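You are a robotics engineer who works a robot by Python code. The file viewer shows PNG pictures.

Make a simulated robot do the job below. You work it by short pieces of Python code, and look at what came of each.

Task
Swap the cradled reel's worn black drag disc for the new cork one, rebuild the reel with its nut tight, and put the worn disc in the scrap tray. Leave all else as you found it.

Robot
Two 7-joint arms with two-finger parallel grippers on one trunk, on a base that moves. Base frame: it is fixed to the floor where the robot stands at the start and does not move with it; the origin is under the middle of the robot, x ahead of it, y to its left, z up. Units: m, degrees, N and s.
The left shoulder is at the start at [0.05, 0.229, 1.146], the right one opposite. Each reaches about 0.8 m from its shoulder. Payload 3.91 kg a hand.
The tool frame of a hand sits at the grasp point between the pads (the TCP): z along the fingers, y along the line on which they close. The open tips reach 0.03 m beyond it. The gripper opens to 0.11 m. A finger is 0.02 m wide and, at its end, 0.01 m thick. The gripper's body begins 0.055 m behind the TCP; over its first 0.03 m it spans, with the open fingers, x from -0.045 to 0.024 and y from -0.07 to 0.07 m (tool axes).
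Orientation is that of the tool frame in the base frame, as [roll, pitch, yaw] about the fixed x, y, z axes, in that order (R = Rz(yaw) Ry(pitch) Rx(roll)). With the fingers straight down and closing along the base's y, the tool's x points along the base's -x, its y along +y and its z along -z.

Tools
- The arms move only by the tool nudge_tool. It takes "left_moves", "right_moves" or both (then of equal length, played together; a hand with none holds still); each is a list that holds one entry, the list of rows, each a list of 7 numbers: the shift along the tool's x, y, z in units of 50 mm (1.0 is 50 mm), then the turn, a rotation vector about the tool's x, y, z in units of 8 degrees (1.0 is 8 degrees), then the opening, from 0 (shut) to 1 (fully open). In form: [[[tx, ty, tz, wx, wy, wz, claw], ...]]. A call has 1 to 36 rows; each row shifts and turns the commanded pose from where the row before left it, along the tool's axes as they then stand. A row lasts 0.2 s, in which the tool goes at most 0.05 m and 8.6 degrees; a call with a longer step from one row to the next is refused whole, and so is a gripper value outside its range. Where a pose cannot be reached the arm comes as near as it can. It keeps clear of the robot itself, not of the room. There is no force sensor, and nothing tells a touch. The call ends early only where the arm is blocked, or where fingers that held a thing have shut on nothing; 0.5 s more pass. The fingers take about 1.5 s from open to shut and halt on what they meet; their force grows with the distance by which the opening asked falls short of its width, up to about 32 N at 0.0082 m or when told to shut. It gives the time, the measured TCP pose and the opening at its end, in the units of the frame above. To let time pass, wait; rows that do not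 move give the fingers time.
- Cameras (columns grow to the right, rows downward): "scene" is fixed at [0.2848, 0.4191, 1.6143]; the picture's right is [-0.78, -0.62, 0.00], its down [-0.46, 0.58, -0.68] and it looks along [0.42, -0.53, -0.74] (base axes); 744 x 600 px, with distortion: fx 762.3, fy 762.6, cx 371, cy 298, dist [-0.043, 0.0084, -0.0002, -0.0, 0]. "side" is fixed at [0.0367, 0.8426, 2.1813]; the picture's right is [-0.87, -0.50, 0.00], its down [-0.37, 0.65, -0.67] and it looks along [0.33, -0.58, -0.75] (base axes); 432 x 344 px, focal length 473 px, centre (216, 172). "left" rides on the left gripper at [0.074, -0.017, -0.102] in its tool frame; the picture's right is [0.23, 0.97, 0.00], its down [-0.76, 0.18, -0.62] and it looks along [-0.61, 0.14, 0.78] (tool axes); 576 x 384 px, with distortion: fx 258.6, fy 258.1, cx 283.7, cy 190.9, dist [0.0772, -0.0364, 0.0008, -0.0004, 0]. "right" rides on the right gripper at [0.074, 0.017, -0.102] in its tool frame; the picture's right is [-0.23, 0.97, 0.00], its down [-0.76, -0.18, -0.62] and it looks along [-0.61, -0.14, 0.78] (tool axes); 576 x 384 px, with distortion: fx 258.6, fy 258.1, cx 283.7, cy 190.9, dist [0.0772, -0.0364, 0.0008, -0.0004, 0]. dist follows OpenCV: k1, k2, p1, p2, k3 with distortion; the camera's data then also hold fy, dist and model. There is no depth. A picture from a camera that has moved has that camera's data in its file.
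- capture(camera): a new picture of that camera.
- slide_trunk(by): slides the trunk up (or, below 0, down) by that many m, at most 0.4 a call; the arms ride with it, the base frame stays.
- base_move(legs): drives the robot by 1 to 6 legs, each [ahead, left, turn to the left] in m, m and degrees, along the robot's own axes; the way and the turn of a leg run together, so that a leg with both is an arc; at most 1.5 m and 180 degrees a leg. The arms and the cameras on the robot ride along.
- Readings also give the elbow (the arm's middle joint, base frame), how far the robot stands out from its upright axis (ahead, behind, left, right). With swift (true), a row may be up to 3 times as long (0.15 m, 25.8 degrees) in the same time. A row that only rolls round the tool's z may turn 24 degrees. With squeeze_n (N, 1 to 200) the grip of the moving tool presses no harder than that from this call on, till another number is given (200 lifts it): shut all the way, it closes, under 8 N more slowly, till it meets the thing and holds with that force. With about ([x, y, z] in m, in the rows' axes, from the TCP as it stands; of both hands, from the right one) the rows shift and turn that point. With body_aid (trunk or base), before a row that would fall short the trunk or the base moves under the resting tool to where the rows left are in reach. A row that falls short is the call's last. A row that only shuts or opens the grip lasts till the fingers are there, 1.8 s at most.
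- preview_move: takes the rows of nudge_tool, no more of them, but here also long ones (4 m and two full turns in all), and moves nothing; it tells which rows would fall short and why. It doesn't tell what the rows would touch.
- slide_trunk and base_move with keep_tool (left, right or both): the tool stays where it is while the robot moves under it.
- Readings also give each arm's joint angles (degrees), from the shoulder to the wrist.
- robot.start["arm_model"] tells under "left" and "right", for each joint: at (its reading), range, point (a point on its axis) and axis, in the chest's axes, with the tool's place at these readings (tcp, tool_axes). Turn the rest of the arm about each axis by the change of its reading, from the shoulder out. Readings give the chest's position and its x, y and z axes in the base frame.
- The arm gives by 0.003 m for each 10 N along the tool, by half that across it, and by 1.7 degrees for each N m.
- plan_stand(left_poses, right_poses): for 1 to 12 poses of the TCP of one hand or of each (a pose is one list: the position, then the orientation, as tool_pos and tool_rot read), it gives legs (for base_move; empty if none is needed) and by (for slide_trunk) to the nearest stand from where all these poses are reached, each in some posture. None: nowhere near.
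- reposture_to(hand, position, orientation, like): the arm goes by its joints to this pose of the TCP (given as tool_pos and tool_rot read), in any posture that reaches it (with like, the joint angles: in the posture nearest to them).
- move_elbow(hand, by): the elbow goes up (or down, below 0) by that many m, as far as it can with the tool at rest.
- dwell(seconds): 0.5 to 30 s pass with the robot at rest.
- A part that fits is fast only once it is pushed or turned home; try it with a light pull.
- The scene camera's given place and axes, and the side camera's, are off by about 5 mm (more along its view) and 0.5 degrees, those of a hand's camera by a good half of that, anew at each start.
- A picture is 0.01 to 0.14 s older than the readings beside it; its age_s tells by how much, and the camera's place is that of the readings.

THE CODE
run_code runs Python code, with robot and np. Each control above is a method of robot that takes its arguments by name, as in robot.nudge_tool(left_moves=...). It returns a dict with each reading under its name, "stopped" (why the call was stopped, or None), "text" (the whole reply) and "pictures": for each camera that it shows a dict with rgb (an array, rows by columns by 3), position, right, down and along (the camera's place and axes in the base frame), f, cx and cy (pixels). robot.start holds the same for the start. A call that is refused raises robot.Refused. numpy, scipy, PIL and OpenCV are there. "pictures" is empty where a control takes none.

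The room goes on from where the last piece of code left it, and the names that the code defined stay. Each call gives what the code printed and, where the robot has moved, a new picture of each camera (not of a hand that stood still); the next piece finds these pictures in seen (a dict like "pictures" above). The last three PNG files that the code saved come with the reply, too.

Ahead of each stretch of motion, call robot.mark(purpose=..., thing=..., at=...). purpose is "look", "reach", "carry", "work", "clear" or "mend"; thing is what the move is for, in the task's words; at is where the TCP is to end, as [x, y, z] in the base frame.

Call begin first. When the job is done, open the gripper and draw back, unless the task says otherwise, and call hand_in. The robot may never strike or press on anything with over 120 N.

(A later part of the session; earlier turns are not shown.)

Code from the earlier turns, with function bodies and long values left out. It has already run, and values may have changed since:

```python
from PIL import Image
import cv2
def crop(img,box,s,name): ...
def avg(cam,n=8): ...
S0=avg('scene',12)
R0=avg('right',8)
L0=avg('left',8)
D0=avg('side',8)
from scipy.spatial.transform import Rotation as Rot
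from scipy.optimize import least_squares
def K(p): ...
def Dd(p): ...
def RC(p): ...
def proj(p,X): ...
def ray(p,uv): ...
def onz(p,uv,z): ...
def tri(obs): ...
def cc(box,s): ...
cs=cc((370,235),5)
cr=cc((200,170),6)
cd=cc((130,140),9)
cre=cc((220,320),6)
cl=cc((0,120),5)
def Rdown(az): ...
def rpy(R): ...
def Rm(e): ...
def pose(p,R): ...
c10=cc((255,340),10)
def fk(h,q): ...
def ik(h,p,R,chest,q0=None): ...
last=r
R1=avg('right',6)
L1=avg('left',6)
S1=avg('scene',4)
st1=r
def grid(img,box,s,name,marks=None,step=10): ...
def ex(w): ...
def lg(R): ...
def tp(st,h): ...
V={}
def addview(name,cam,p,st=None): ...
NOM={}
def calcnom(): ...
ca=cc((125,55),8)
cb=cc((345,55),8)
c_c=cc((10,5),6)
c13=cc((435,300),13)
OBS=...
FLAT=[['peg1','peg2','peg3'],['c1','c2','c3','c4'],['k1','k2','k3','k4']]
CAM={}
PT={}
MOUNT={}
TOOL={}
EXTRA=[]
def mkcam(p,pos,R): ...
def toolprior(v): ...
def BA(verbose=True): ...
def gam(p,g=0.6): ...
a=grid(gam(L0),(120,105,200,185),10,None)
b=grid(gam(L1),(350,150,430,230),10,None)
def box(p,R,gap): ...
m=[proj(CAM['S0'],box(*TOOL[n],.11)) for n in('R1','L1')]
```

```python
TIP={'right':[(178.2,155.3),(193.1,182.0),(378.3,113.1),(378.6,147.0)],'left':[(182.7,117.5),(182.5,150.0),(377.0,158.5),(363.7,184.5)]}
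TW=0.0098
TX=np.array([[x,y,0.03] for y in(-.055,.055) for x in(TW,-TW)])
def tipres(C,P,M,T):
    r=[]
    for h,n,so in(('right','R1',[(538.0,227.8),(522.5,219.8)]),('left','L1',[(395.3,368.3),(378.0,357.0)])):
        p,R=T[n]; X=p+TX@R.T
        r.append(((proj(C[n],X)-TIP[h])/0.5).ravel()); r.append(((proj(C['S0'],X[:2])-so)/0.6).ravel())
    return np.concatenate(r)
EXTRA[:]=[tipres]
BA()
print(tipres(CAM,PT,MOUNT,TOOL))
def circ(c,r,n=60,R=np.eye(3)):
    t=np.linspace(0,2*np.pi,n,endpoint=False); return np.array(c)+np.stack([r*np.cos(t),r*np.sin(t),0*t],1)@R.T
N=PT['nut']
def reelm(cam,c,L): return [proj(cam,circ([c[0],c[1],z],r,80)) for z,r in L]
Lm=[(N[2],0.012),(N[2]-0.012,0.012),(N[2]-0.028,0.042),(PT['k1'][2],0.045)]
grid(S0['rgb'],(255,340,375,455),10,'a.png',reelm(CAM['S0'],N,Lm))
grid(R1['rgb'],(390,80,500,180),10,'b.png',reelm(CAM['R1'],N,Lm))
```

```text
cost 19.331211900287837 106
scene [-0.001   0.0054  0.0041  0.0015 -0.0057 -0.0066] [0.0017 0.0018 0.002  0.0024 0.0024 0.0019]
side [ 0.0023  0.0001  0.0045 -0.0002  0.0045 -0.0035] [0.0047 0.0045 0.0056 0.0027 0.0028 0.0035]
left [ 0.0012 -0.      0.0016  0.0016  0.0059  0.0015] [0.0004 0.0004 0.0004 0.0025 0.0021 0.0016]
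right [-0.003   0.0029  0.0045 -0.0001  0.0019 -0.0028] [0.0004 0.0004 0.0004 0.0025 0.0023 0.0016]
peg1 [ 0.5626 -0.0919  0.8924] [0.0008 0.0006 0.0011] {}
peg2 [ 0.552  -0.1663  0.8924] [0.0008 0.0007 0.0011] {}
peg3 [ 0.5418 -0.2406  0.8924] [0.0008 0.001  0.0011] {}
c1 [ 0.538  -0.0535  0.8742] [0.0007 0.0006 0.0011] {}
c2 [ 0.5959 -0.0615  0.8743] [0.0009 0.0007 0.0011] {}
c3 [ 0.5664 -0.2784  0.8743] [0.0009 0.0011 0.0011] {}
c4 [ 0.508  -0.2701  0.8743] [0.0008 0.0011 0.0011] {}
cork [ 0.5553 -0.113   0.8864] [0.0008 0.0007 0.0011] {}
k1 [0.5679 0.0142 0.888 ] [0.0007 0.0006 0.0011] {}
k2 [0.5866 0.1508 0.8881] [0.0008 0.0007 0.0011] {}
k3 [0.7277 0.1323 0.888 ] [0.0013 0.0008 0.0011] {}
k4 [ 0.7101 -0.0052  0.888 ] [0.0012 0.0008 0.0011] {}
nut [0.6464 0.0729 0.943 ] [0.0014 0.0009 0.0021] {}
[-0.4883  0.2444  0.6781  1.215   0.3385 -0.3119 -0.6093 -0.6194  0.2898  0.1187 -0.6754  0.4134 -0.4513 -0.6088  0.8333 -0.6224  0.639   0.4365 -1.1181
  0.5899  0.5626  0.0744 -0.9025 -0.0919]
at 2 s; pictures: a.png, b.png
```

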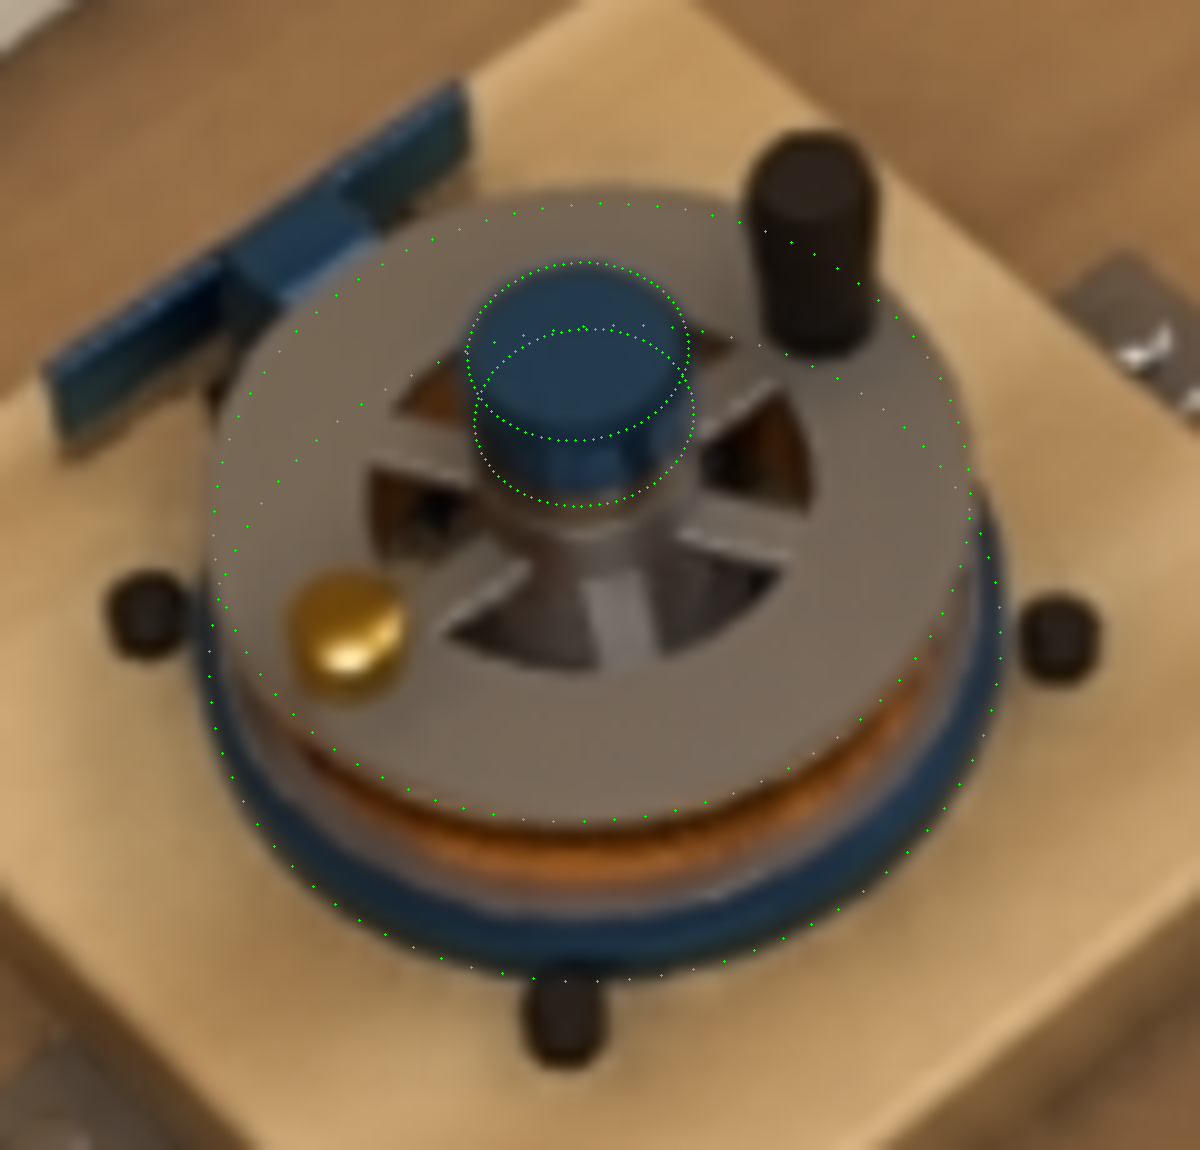

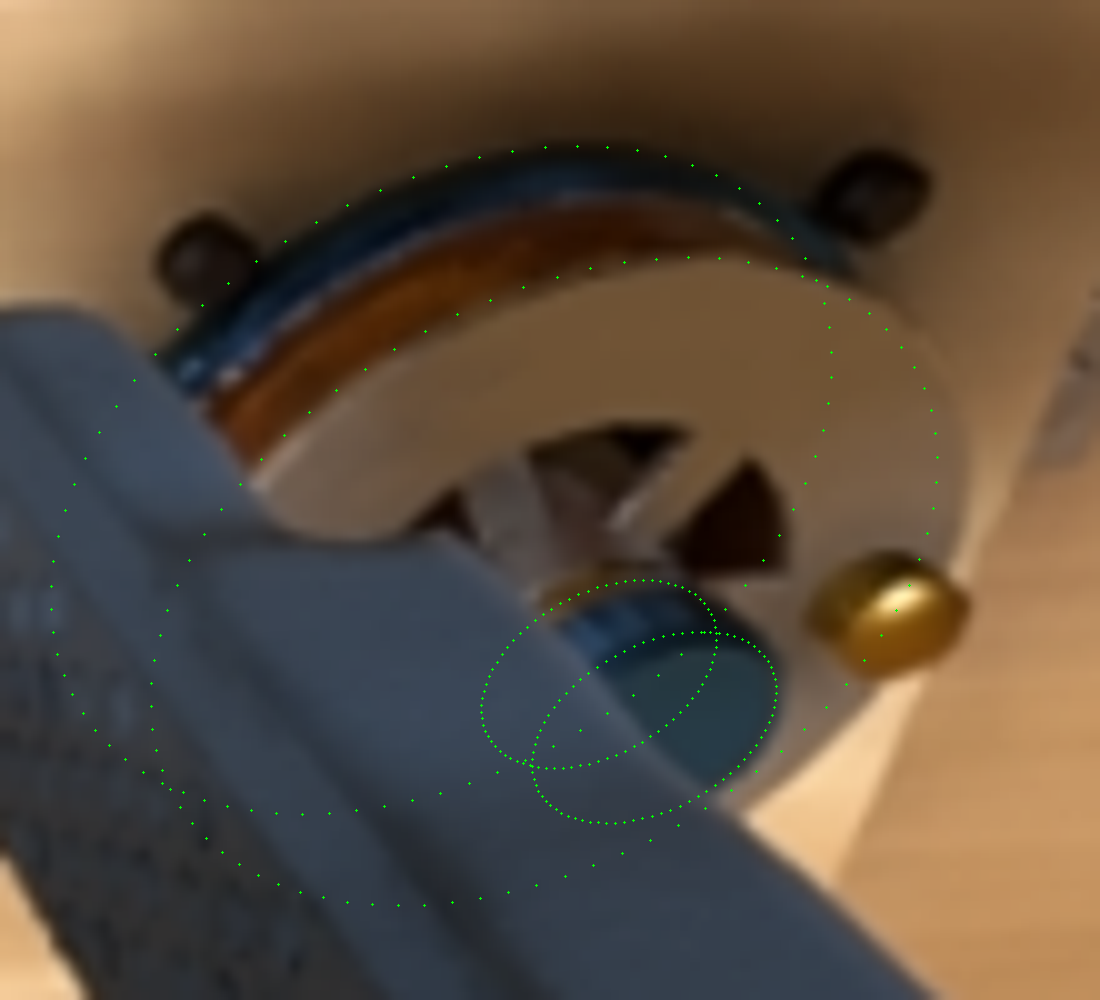

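```python
print('knob',onz(CAM['S0'],c10(817,312),0.918)-N,[onz(CAM['S0'],c10(812,178),z)-N for z in(0.94,0.943)])
CMD={'left':[TOOL['L1'][0].copy(),TOOL['L1'][1].copy(),1.0],'right':[TOOL['R1'][0].copy(),TOOL['R1'][1].copy(),1.0]}
LOG=[]
def torows(h,poses):
    p,R,g=CMD[h]; rows=[]
    for q,Q,gg in poses:
        rows.append([float(v) for v in np.r_[R.T@(q-p)/0.05,np.degrees(lg(R.T@Q))/8,gg]]); p,R=q,Q
    return rows
def plan(h,wps,v=0.04,w=8.0,n=None,blend=0.02,start=None):
    # wps: (pos,R or None,gap in m or None); smooth path with rounded corners and eased ends
    p,R,g=start or CMD[h]; Ps=[np.array(p)];Rs=[R];Gs=[g]
    for q,Q,gg in wps:
        Ps.append(np.array(q,float));Rs.append(Rs[-1] if Q is None else Q);Gs.append(Gs[-1] if gg is None else gg/0.11)
    d=[max(np.linalg.norm(Ps[i+1]-Ps[i])/v,np.degrees(np.linalg.norm(lg(Rs[i].T@Rs[i+1])))/w,1e-6) for i in range(len(wps))]
    s=np.r_[0,np.cumsum(d)]; T=s[-1]
    if n is None: n=int(np.ceil(T+1.0)) if T>0.6 else 1
    wt=np.ones(n)
    if n>=3: wt[0]=wt[-1]=0.5
    u=np.cumsum(wt)/wt.sum()*T; out=[]
    def pos(t): return np.array([np.interp(t,s,[P_[k] for P_ in Ps]) for k in range(3)])
    for t in u:
        i=min(np.searchsorted(s,t,'left')-1,len(d)-1); f=min((t-s[i])/d[i],1); q=pos(t)
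        for j in range(1,len(d)):
            b=min(blend/v,d[j-1]/2,d[j]/2)
            if b>0 and abs(t-s[j])<b:
                a=(t-s[j]+b)/(2*b); q=(1-a)**2*pos(s[j]-b)+2*a*(1-a)*Ps[j]+a*a*pos(s[j]+b)
        out.append((q,Rs[i]@ex(f*lg(Rs[i].T@Rs[i+1])),Gs[i]+f*(Gs[i+1]-Gs[i])))
    return out
def run(poses,preview=False,quiet=False,**kw):
    global last
    n=max(len(v) for v in poses.values())
    poses={h:v+[v[-1]]*(n-len(v)) for h,v in poses.items()}
    a={h+'_moves':[torows(h,v)] for h,v in poses.items()}
    if preview: print(robot.preview_move(**a)['text']); return
    r=robot.nudge_tool(**a,**kw); last=r
    for h,v in poses.items():
        CMD[h]=list(v[-1]); p,R=tp(r,h); LOG.append((h,CMD[h][0].copy(),CMD[h][1].copy(),p,R,r))
        if not quiet: print(h,'t',r['time'],'pos',p,'err mm',np.round((p-CMD[h][0])*1000,1),'rot err',np.degrees(lg(R@CMD[h][1].T)).round(2),'gap',r[h+'_finger_gap'],'q',r[h+'_joint angles'],'chest z',r['chest position'][2])
    if r['stopped']: print('STOPPED',r['stopped'],r['text'])
    return r
def spin(h,deg,dz=0,step=22,start=None):
    p,R,g=start or CMD[h]; n=int(np.ceil(abs(deg)/step))
    return [(p-R[:,2]*dz*(i+1)/n,R@ex([0,0,-np.radians(deg)*(i+1)/n]),g) for i in range(n)]
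ps=plan('left',[((N[0],N[1],0.995),Rdown(128),0.04)])
print(len(ps)); run({'left':ps},preview=True)
run({'left':ps+spin('left',320,start=ps[-1])},preview=True)
print(ik('left',ps[-1][0],ps[-1][1],np.array([0.1985,0.021,1.146])))
```

```text
knob [-0.0039 -0.0341 -0.025 ] [array([-0.0027, -0.0357, -0.003 ]), array([-0.0044, -0.034 , -0.    ])]
8
every row is in reach
every row is in reach
(array([  90.,   23.,  -83.,   96.,  -89.,   97., -159.]), np.float64(0.0), array([0.5417, 0.3526, 1.1499]))
at 2 s; pictures: scene, side
```

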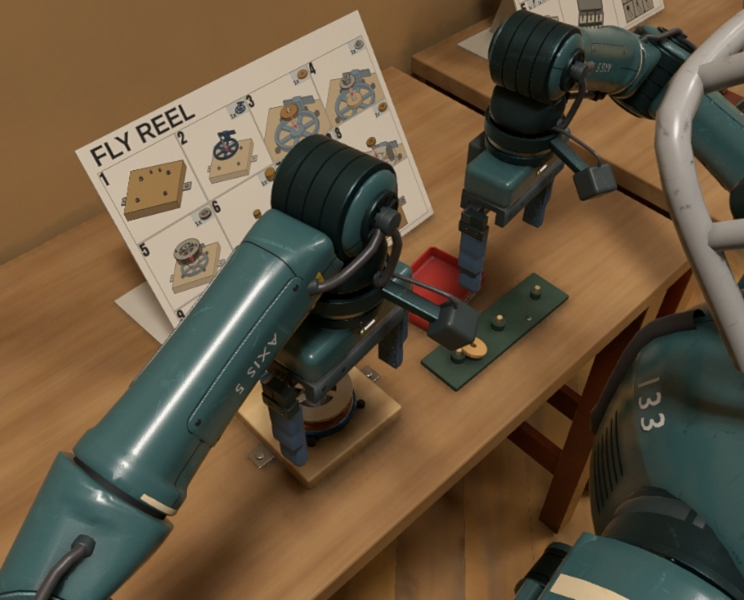

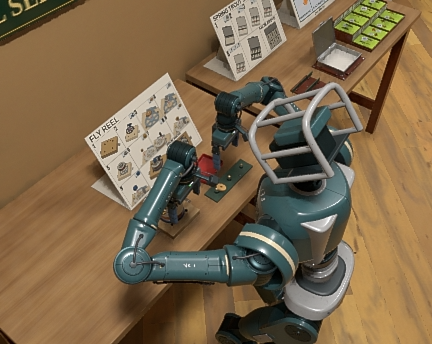

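```python
tgt=(N[0],N[1],0.988)
robot.mark(purpose="reach",thing="reel's nut",at=[float(v) for v in tgt])
ps=plan('left',[((N[0]-0.005,N[1]+0.003,1.02),Rdown(130),0.036),(tgt,Rdown(128),0.034)])
run({'left':ps})
def snap(name,cam,n=5):
    p=avg(cam,n); addview(name,cam,p,last)
    if cam in MOUNT:
        t,R=toolprior(V[name]); TOOL[name]=(t,R); CAM[name]=mkcam(p,t+R@MOUNT[cam][0],R@MOUNT[cam][1])
    return p
L2=snap('L2','left'); R2=snap('R2','right')
Lm=[(0.9435,0.012),(0.9325,0.012),(0.918,0.0425),(0.888,0.045)]
grid(gam(L2,0.7),(150,20,420,240),6,'a.png',reelm(CAM['L2'],N,Lm)+[(proj(CAM['L2'],[PT[k] for k in('k1','k2','k3','k4')]),(255,0,0))])
```

```text
left t 4.1 pos [0.6469 0.0728 0.9885] err mm [ 0.5 -0.1  0.5] rot err [ 0.34 -0.11 -0.  ] gap 0.0346 q [91.6, 23.0, -86.2, 96.3, -88.2, 94.5, -158.5] chest z 1.145
at 4 s; pictures: scene, left, side, a.png
```

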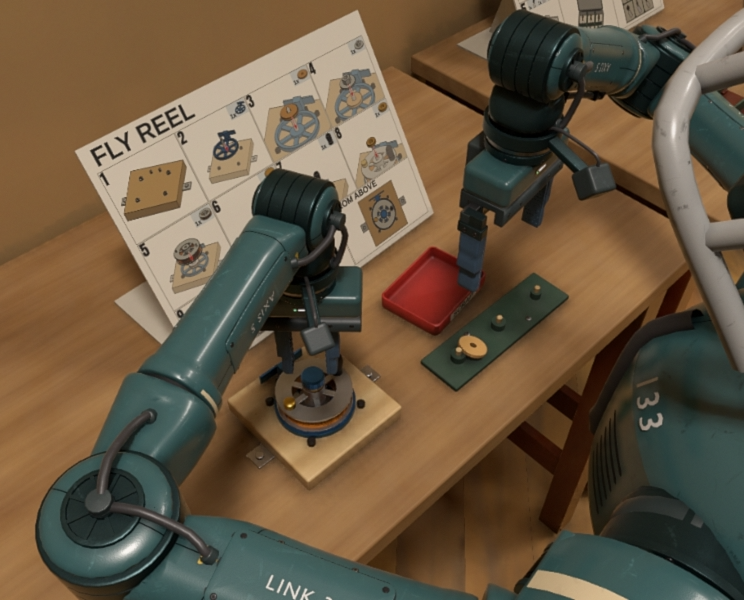

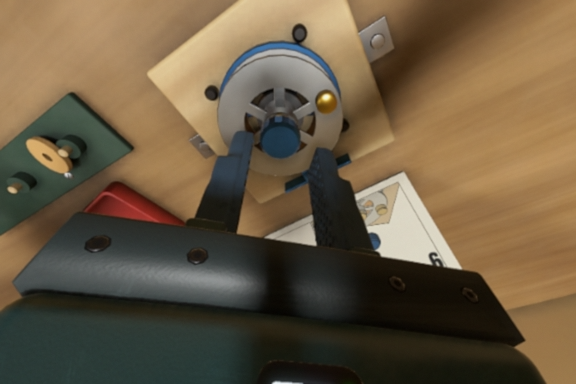

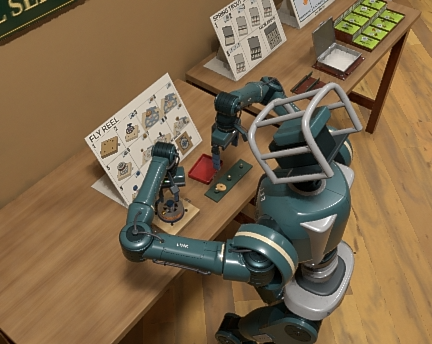

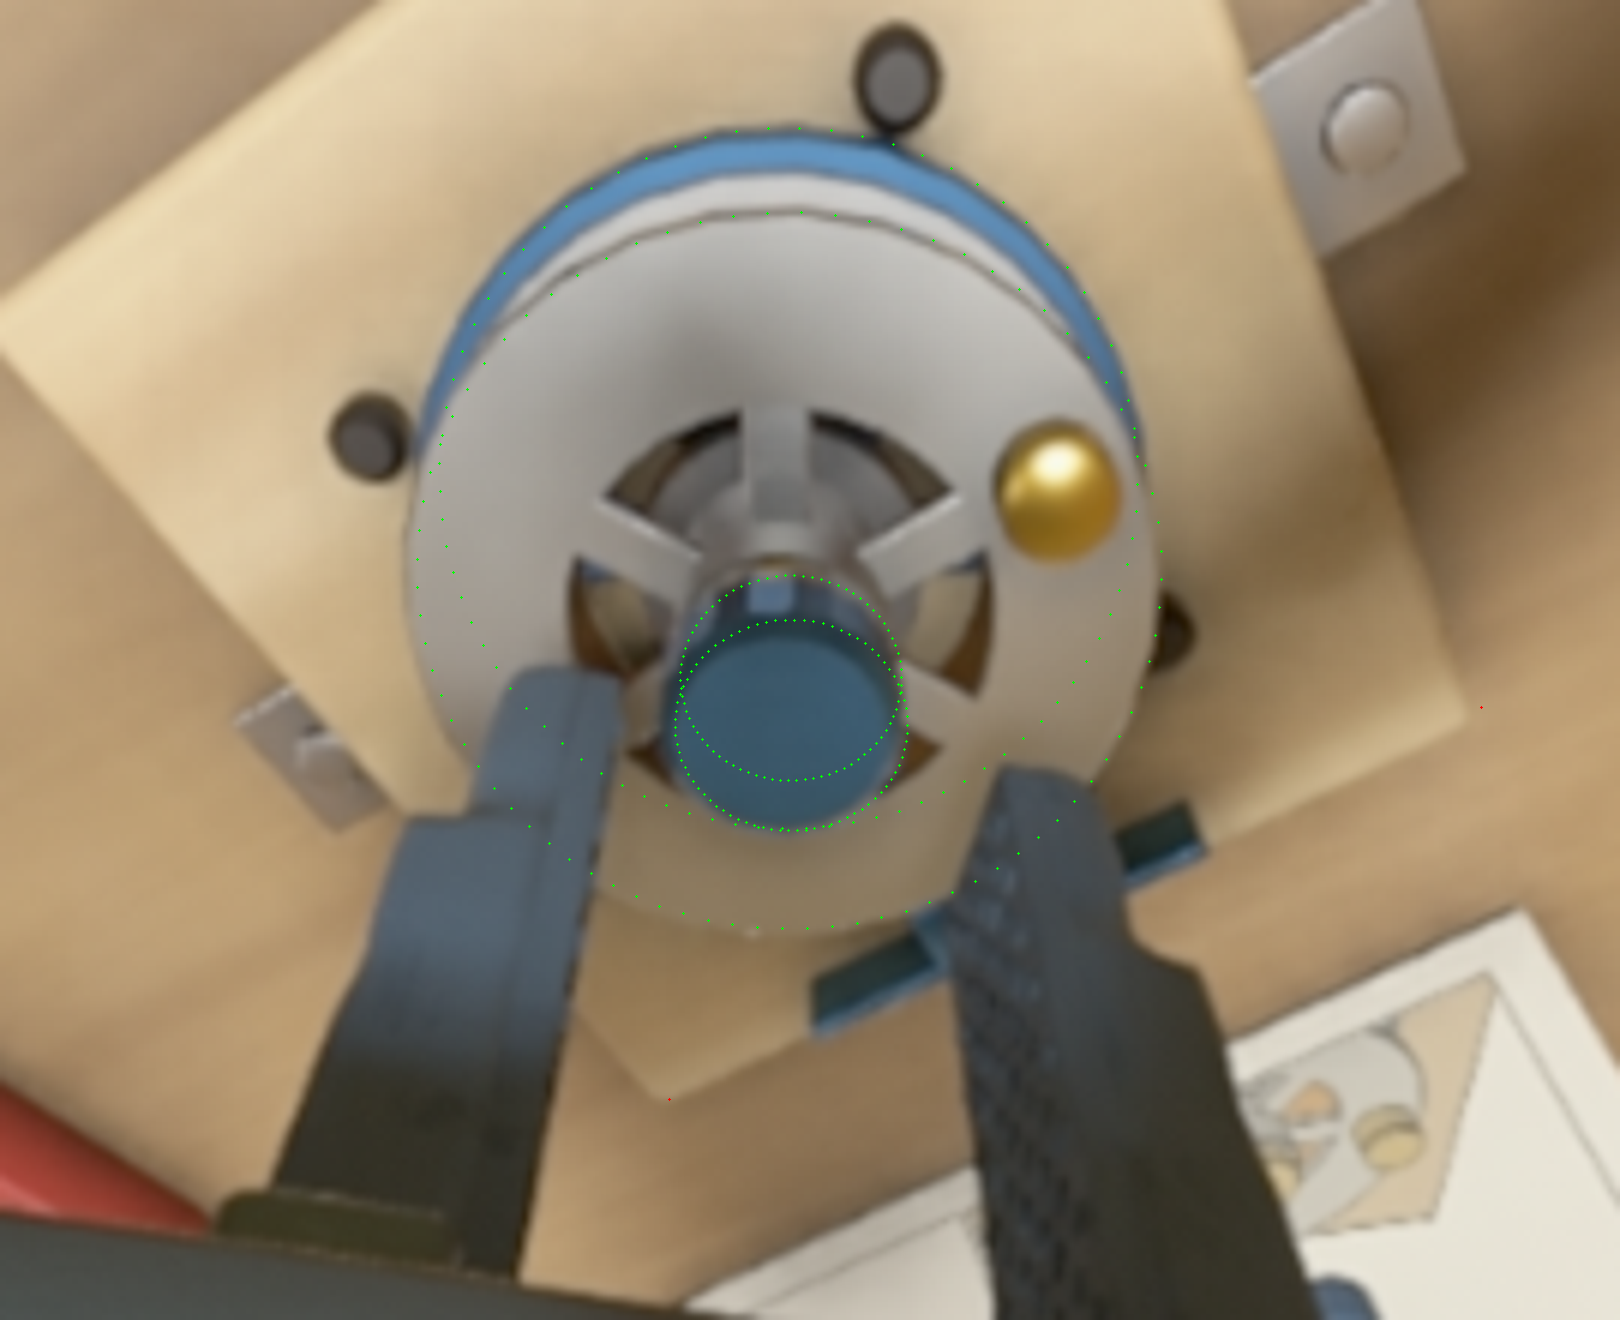

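```python
grid(gam(L2,0.8),(0,60,170,210),8,'a.png',[proj(CAM['L2'],[PT[k] for k in PT])])
grid(gam(L2,0.7),(245,100,320,170),14,'b.png')
S2=avg('scene',6)
grid(gam(S2,0.7),(255,320,375,435),10,'c.png',[proj(CAM['S0'],box(*TOOL['L2'],.0346))])
```

```text
at 4 s; pictures: a.png, b.png, c.png
```

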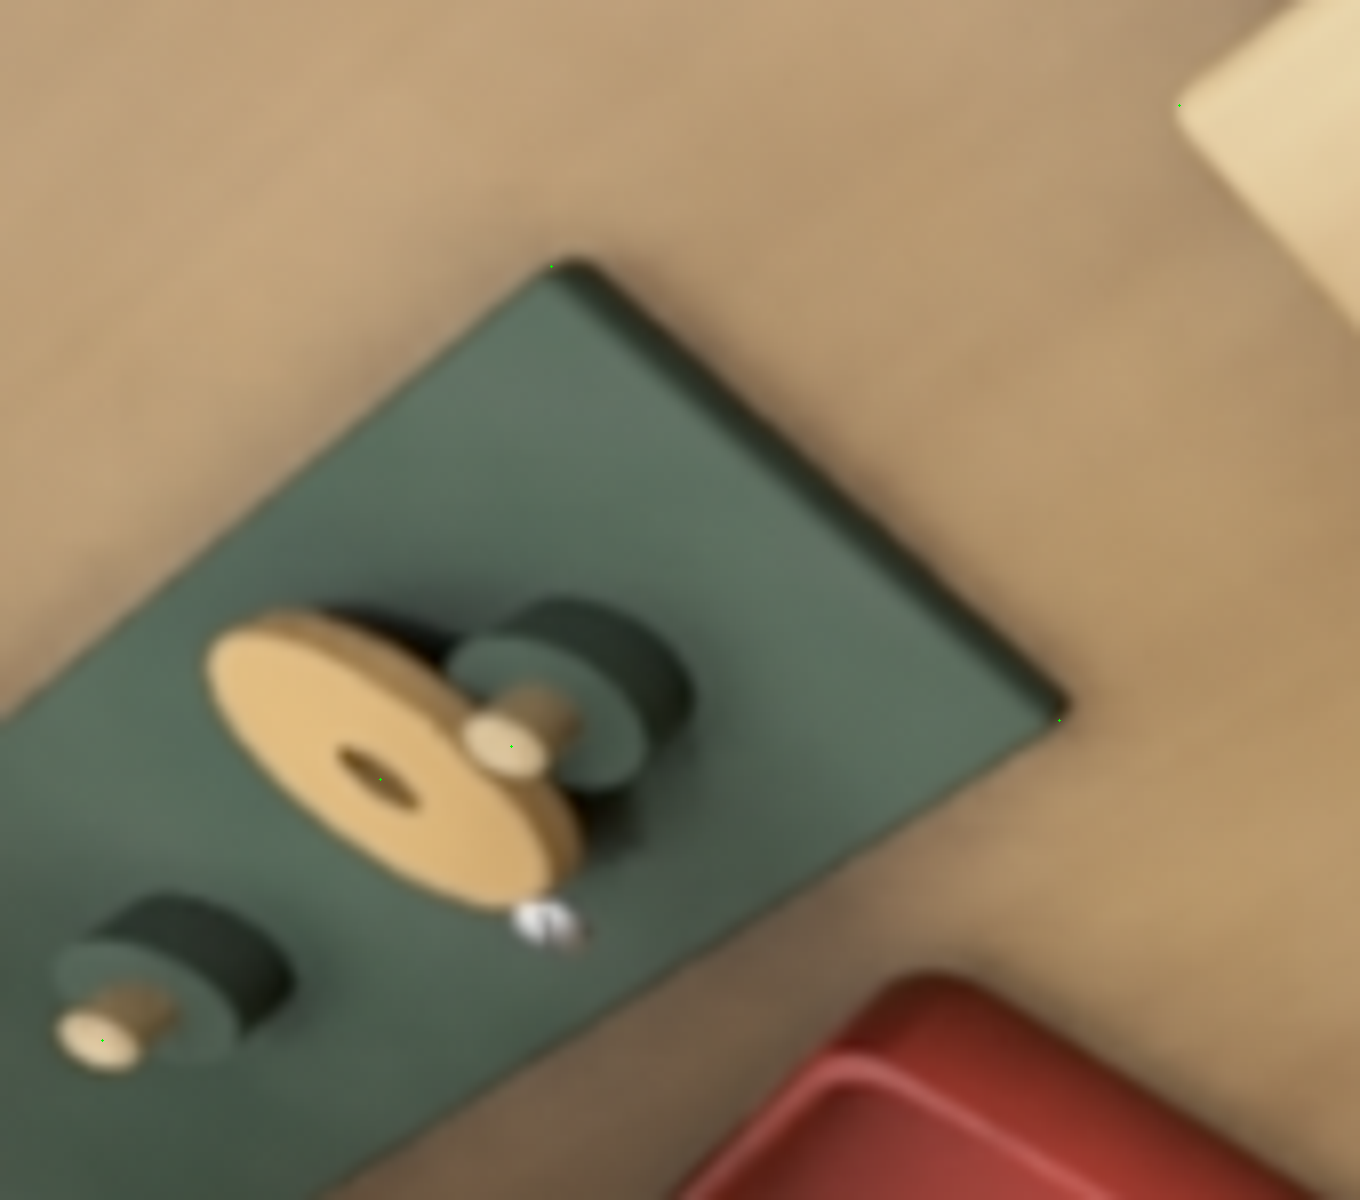

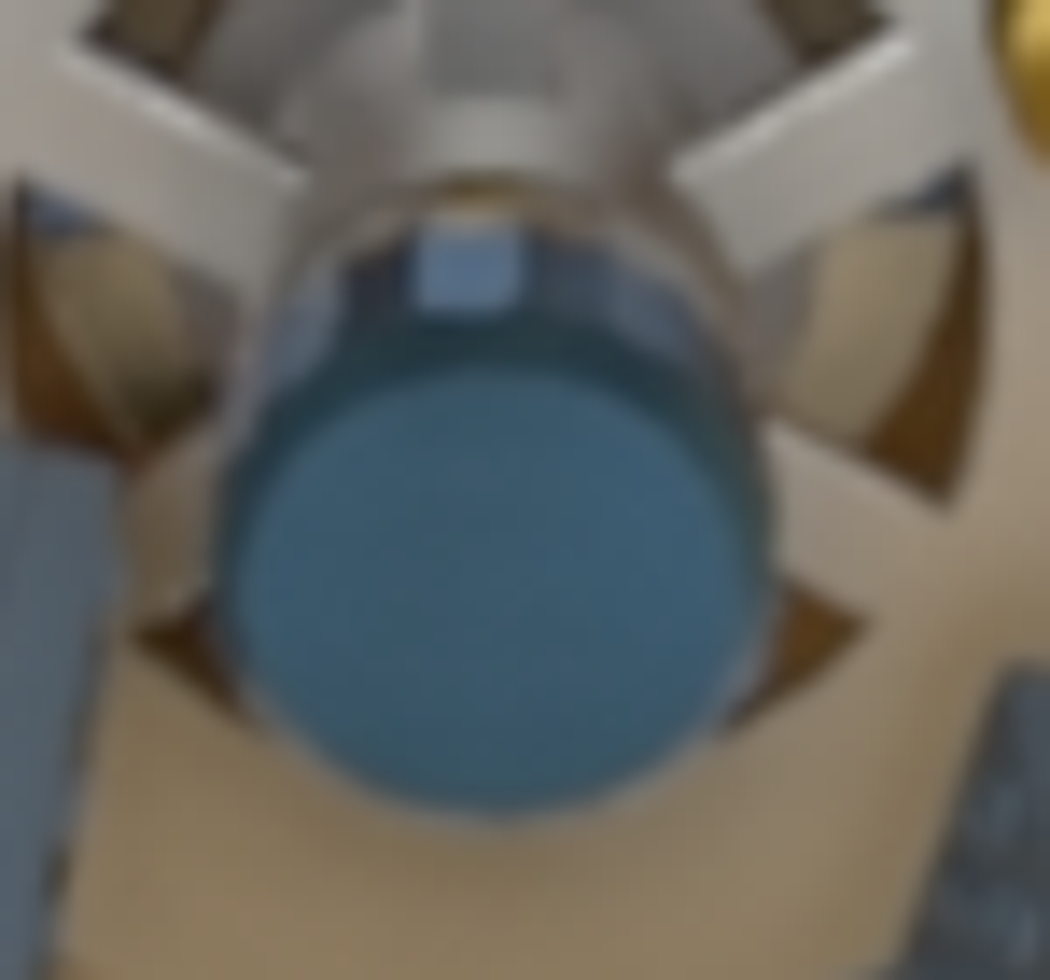

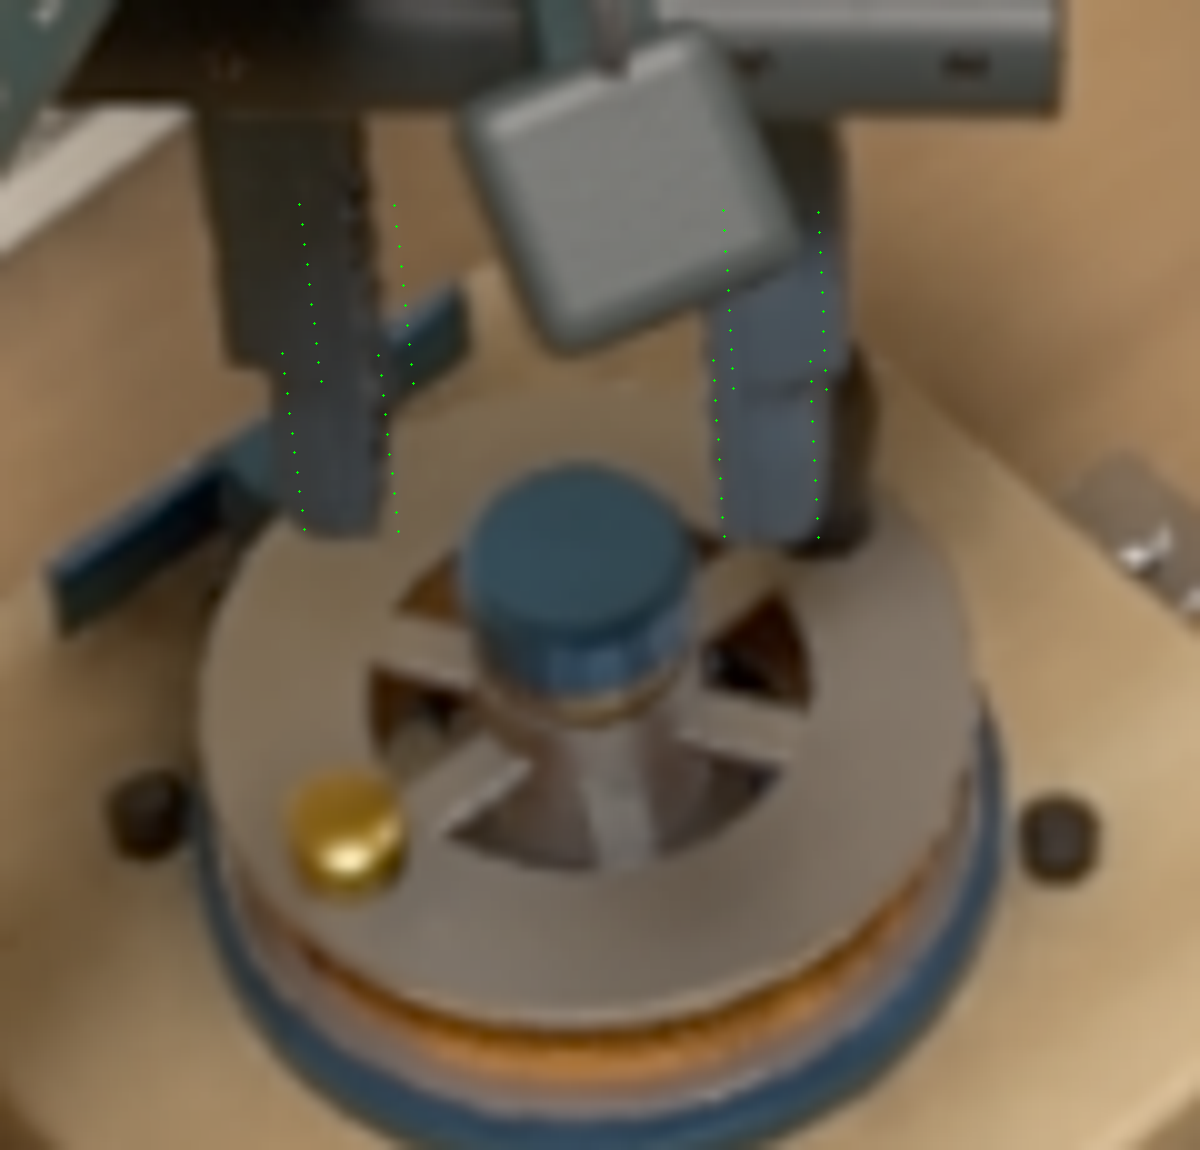

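```python
c8=cc((0,60),8); c6=cc((150,20),6)
for k,uv in {'peg1':c8(504,744),'peg2':c8(98,1040),'c1':c8(546,272),'c2':c8(1053,728),'cork':c8(378,778),'k1':c8(1172,114),'k3':c6(1469,718),'k4':c6(662,1104),'nut':cc((245,100),14)(497,606)}.items(): OBS[k]['L2']=uv
OBS['nut']['S0']=c10(577,340); OBS['nut']['L1']=c_c(1112,948)
TX=np.array([[x,y,0.03] for y in(-.0555,.0555) for x in(TW,-TW)])
def tip2(C,P,M,T):
    p,R=T['L2']; X=p+np.array([[TW,-.0178,.03],[TW,.0178,.03]])@R.T; c=cc((255,320),10)
    return np.r_[((proj(C['S0'],X)-[c(722,542),c(382,537)])/0.5).ravel(),((proj(C['L2'],X)-[c6(618,677),c6(1002,763)])/0.5).ravel()]
EXTRA[:]=[tipres,tip2]
BA(); print(tip2(CAM,PT,MOUNT,TOOL)); print(tipres(CAM,PT,MOUNT,TOOL)); print(TOOL['L2'][0],np.degrees(lg(TOOL['L2'][1]@Rdown(128).T)),CMD['left'][0])
N=PT['nut']
Lm=[(N[2],0.011),(N[2]-0.0015,0.0125),(N[2]-0.011,0.012),(0.918,0.0425),(0.888,0.045)]
grid(gam(L2,0.7),(200,30,360,190),8,'a.png',reelm(CAM['L2'],N,Lm))
grid(gam(R2,0.7),(390,80,500,180),10,'b.png',reelm(CAM['R1'],N,Lm))
```

```text
cost 32.430496707864535 132
scene [-0.0017  0.0066  0.0047  0.0038 -0.0041 -0.0056] [0.0015 0.0017 0.0016 0.0021 0.0019 0.0015]
side [ 0.0024 -0.      0.0052  0.0003  0.0049 -0.0021] [0.0047 0.0045 0.0053 0.0027 0.0028 0.0034]
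left [0.0019 0.     0.0007 0.0009 0.0047 0.0003] [0.0003 0.0003 0.0004 0.0019 0.0018 0.0014]
right [-0.0023  0.0033  0.0036 -0.0014  0.0006 -0.0023] [0.0004 0.0004 0.0004 0.0021 0.002  0.0015]
peg1 [ 0.5619 -0.092   0.8939] [0.0005 0.0005 0.0008] {}
peg2 [ 0.5514 -0.1665  0.8939] [0.0005 0.0006 0.0008] {}
peg3 [ 0.5411 -0.2408  0.8939] [0.0006 0.0008 0.0008] {}
c1 [ 0.5375 -0.0538  0.8758] [0.0005 0.0005 0.0008] {}
c2 [ 0.5955 -0.0619  0.8759] [0.0005 0.0005 0.0008] {'S0': [-0.1, -0.7]}
c3 [ 0.5657 -0.2786  0.8759] [0.0007 0.0009 0.0008] {}
c4 [ 0.5073 -0.2702  0.8759] [0.0006 0.0009 0.0008] {}
cork [ 0.5547 -0.1133  0.8877] [0.0005 0.0006 0.0008] {}
k1 [0.5675 0.0138 0.8894] [0.0005 0.0005 0.0008] {}
k2 [0.5863 0.1502 0.8894] [0.0006 0.0005 0.0008] {}
k3 [0.7273 0.1312 0.8894] [0.0008 0.0006 0.0008] {}
k4 [ 0.7095 -0.0059  0.8894] [0.0007 0.0006 0.0008] {}
nut [0.646  0.0725 0.9452] [0.0009 0.0007 0.0019] {}
[-0.3675  0.1261  0.5613  0.2011  2.9983  1.3446 -1.3693 -0.921 ]
[-0.4813  0.5817  0.5132  1.0138  0.4127 -0.2376 -0.4727 -1.091  -0.004   0.131  -0.9939  0.4775 -0.8244 -0.5245  0.4963 -1.0865  0.6359  0.8877 -0.9417
  0.589   0.7092 -0.0271 -0.8007 -0.1456]
[0.6472 0.0725 0.9882] [ 0.3741 -0.1103  0.068 ] [0.6464 0.0729 0.988 ]
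at 4 s; pictures: a.png, b.png
```

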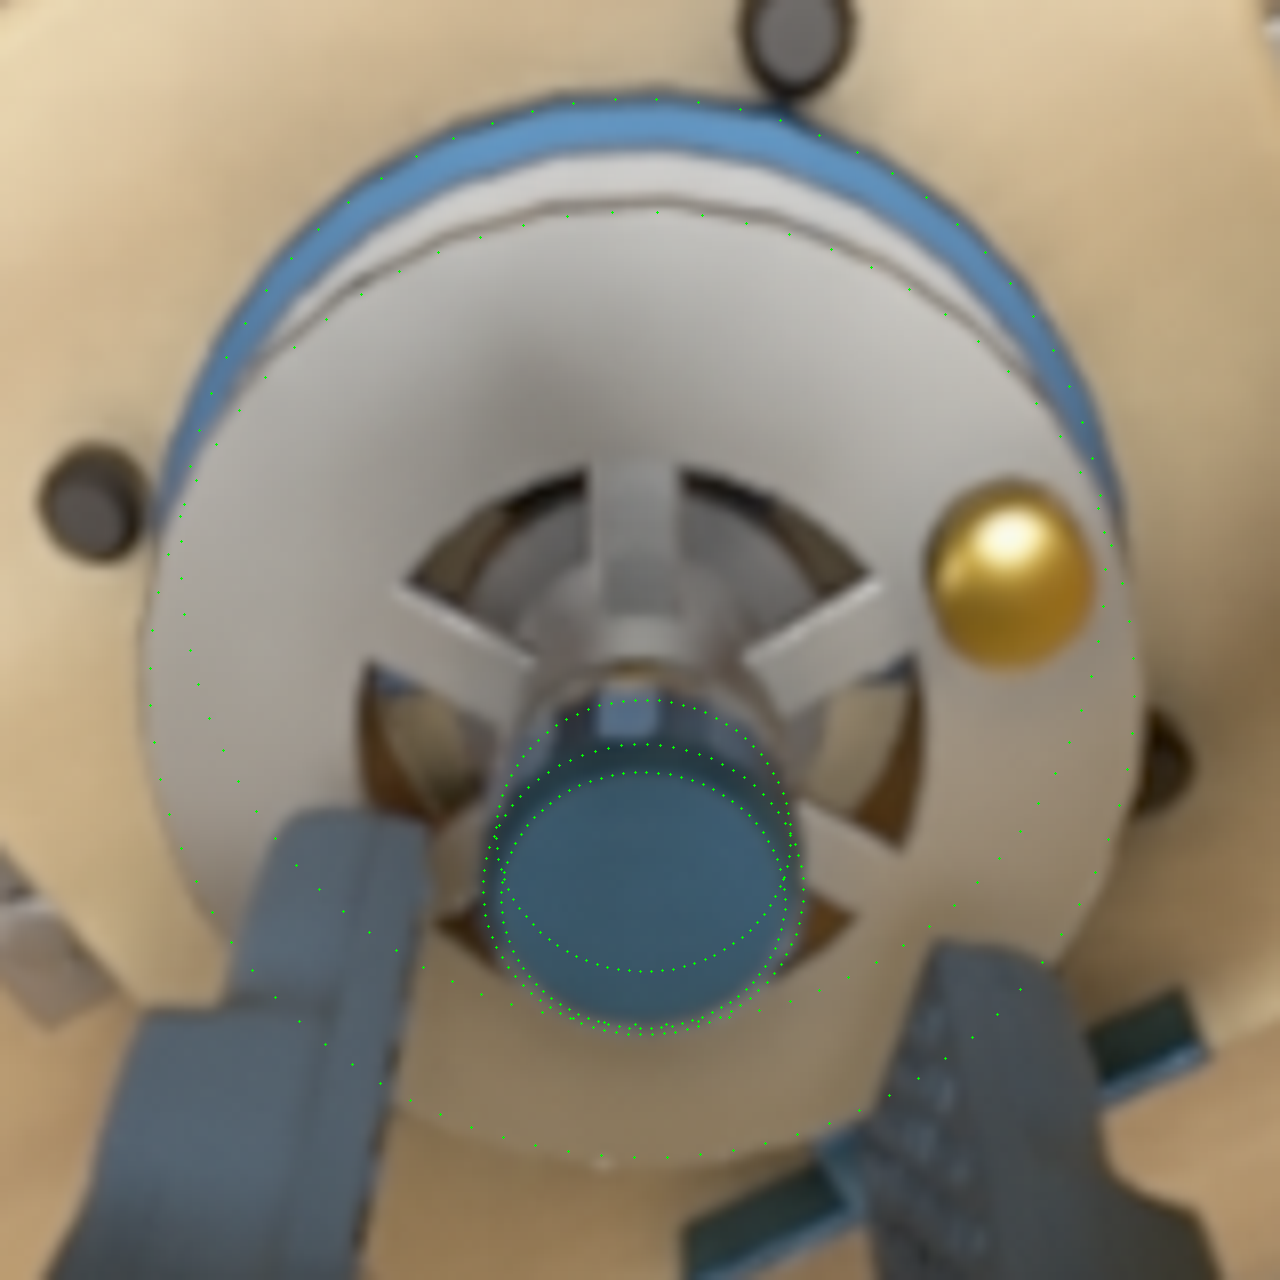

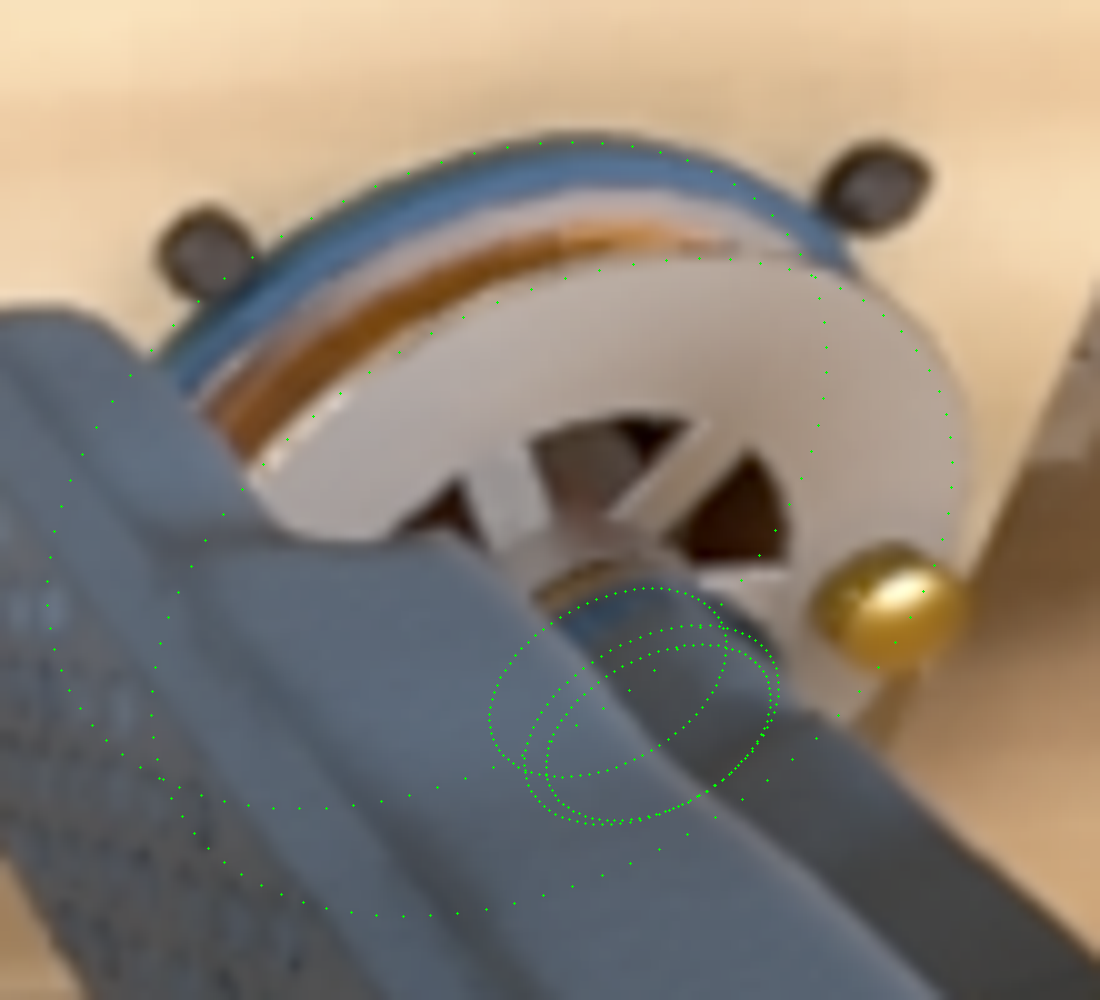

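```python
RL=ex(np.radians([-0.35,0.1,0]))
tgt=np.array([0.6455,0.0729,0.9648])
robot.mark(purpose="reach",thing="reel's nut",at=tgt.tolist())
ps=plan('left',[(tgt,RL@Rdown(128),0.031)],v=0.012)
ps.append((ps[-1][0],ps[-1][1],0.0))
run({'left':ps})
L3=snap('L3','left')
Lm=[(N[2],0.011),(0.9195,0.043),(0.8894,0.046)]
grid(gam(L3,0.7),(190,30,380,210),7,'a.png',reelm(CAM['L3'],N,Lm))
```

```text
left t 5.5 pos [0.6454 0.0722 0.9641] err mm [-0.1 -0.7 -0.7] rot err [-0.15 -0.11  0.1 ] gap 0.0247 q [89.1, 23.6, -87.4, 97.1, -90.4, 91.9, -158.4] chest z 1.145
at 6 s; pictures: scene, left, side, a.png
```

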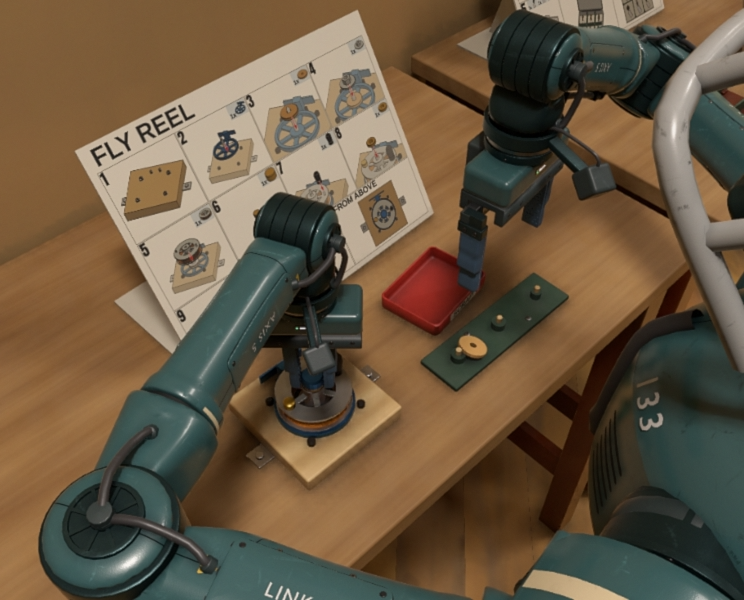

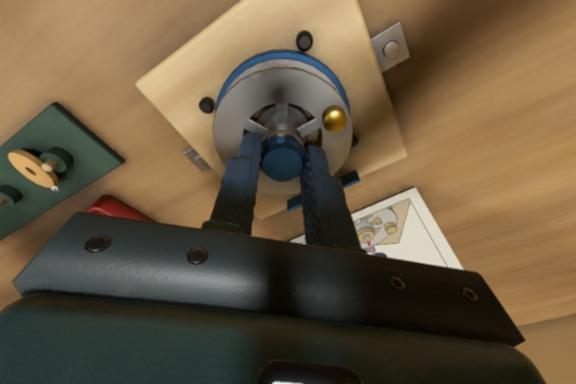

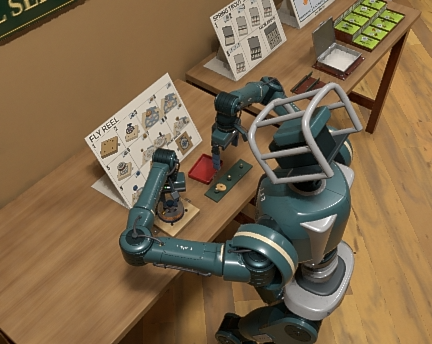

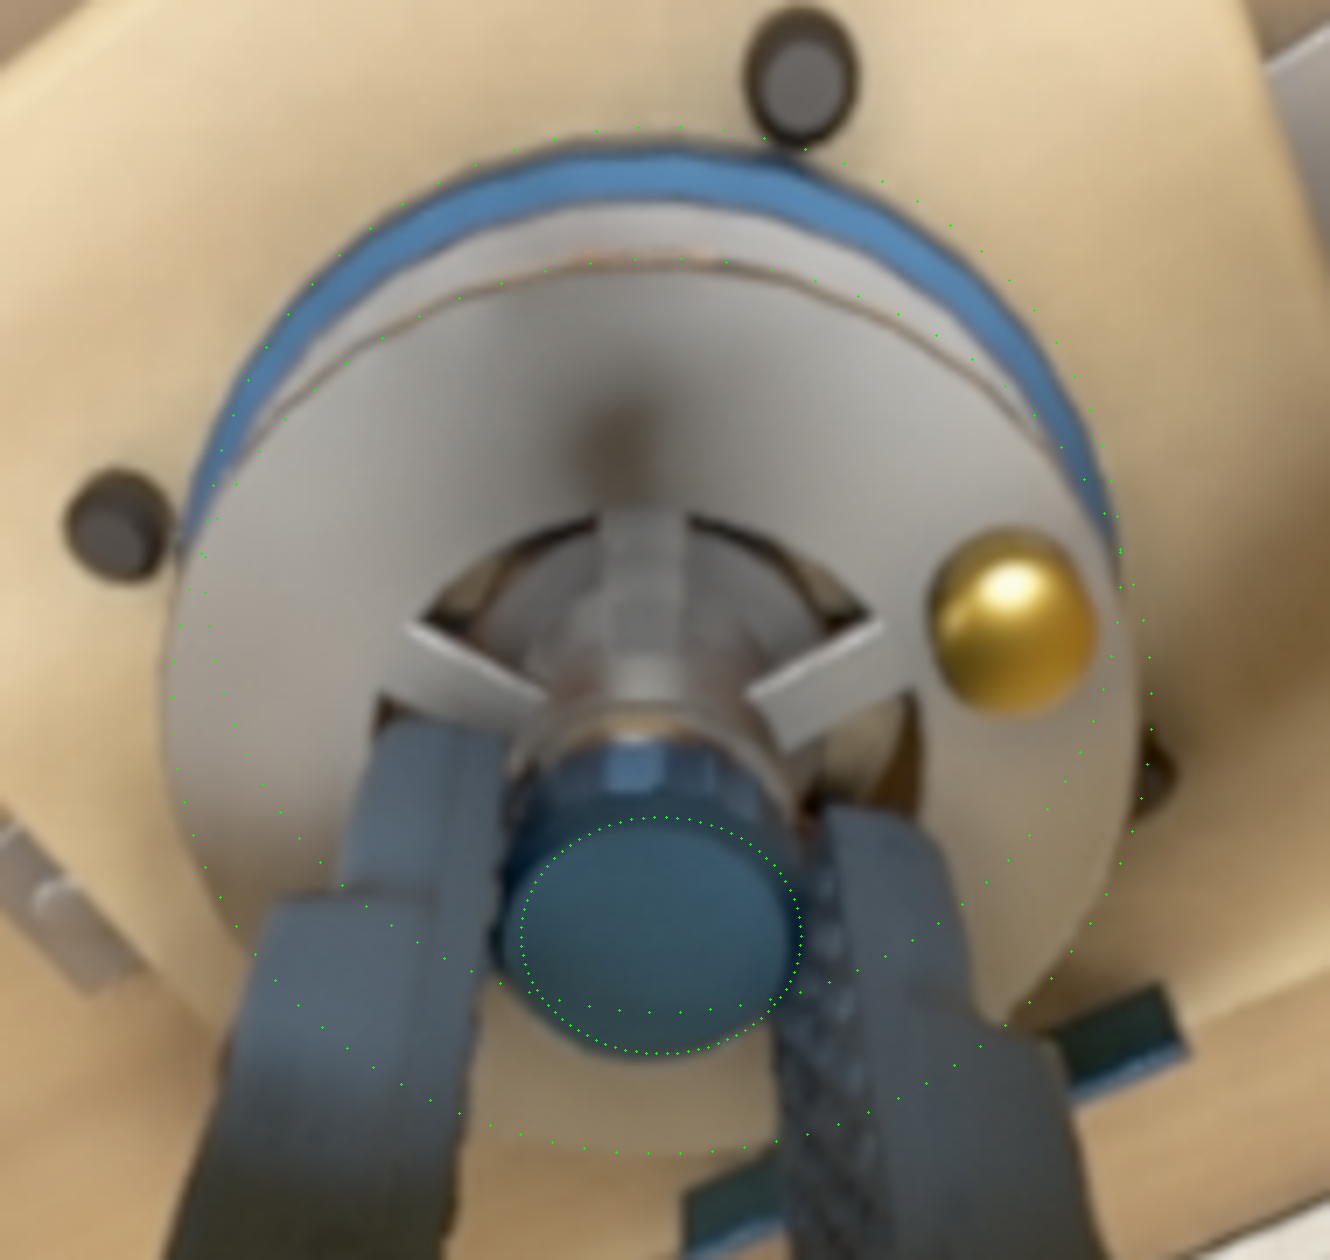

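```python
robot.mark(purpose="work",thing="reel's nut",at=(tgt+[0,0,0.001]).tolist())
a=spin('left',24,0.0001,step=8); b=spin('left',156,0.0009,step=20,start=a[-1])
run({'left':a+b})
L4=snap('L4','left')
grid(gam(L4,0.7),(190,30,380,210),7,'a.png',reelm(CAM['L4'],N,Lm))
```

```text
left t 8.1 pos [0.6461 0.0729 0.9649] err mm [ 0.6 -0.  -0.9] rot err [ 0.07 -0.07 -0.1 ] gap 0.0235 q [88.9, 23.4, -87.1, 96.8, -90.6, 92.5, 21.3] chest z 1.1454
at 8 s; pictures: scene, left, side, a.png
```

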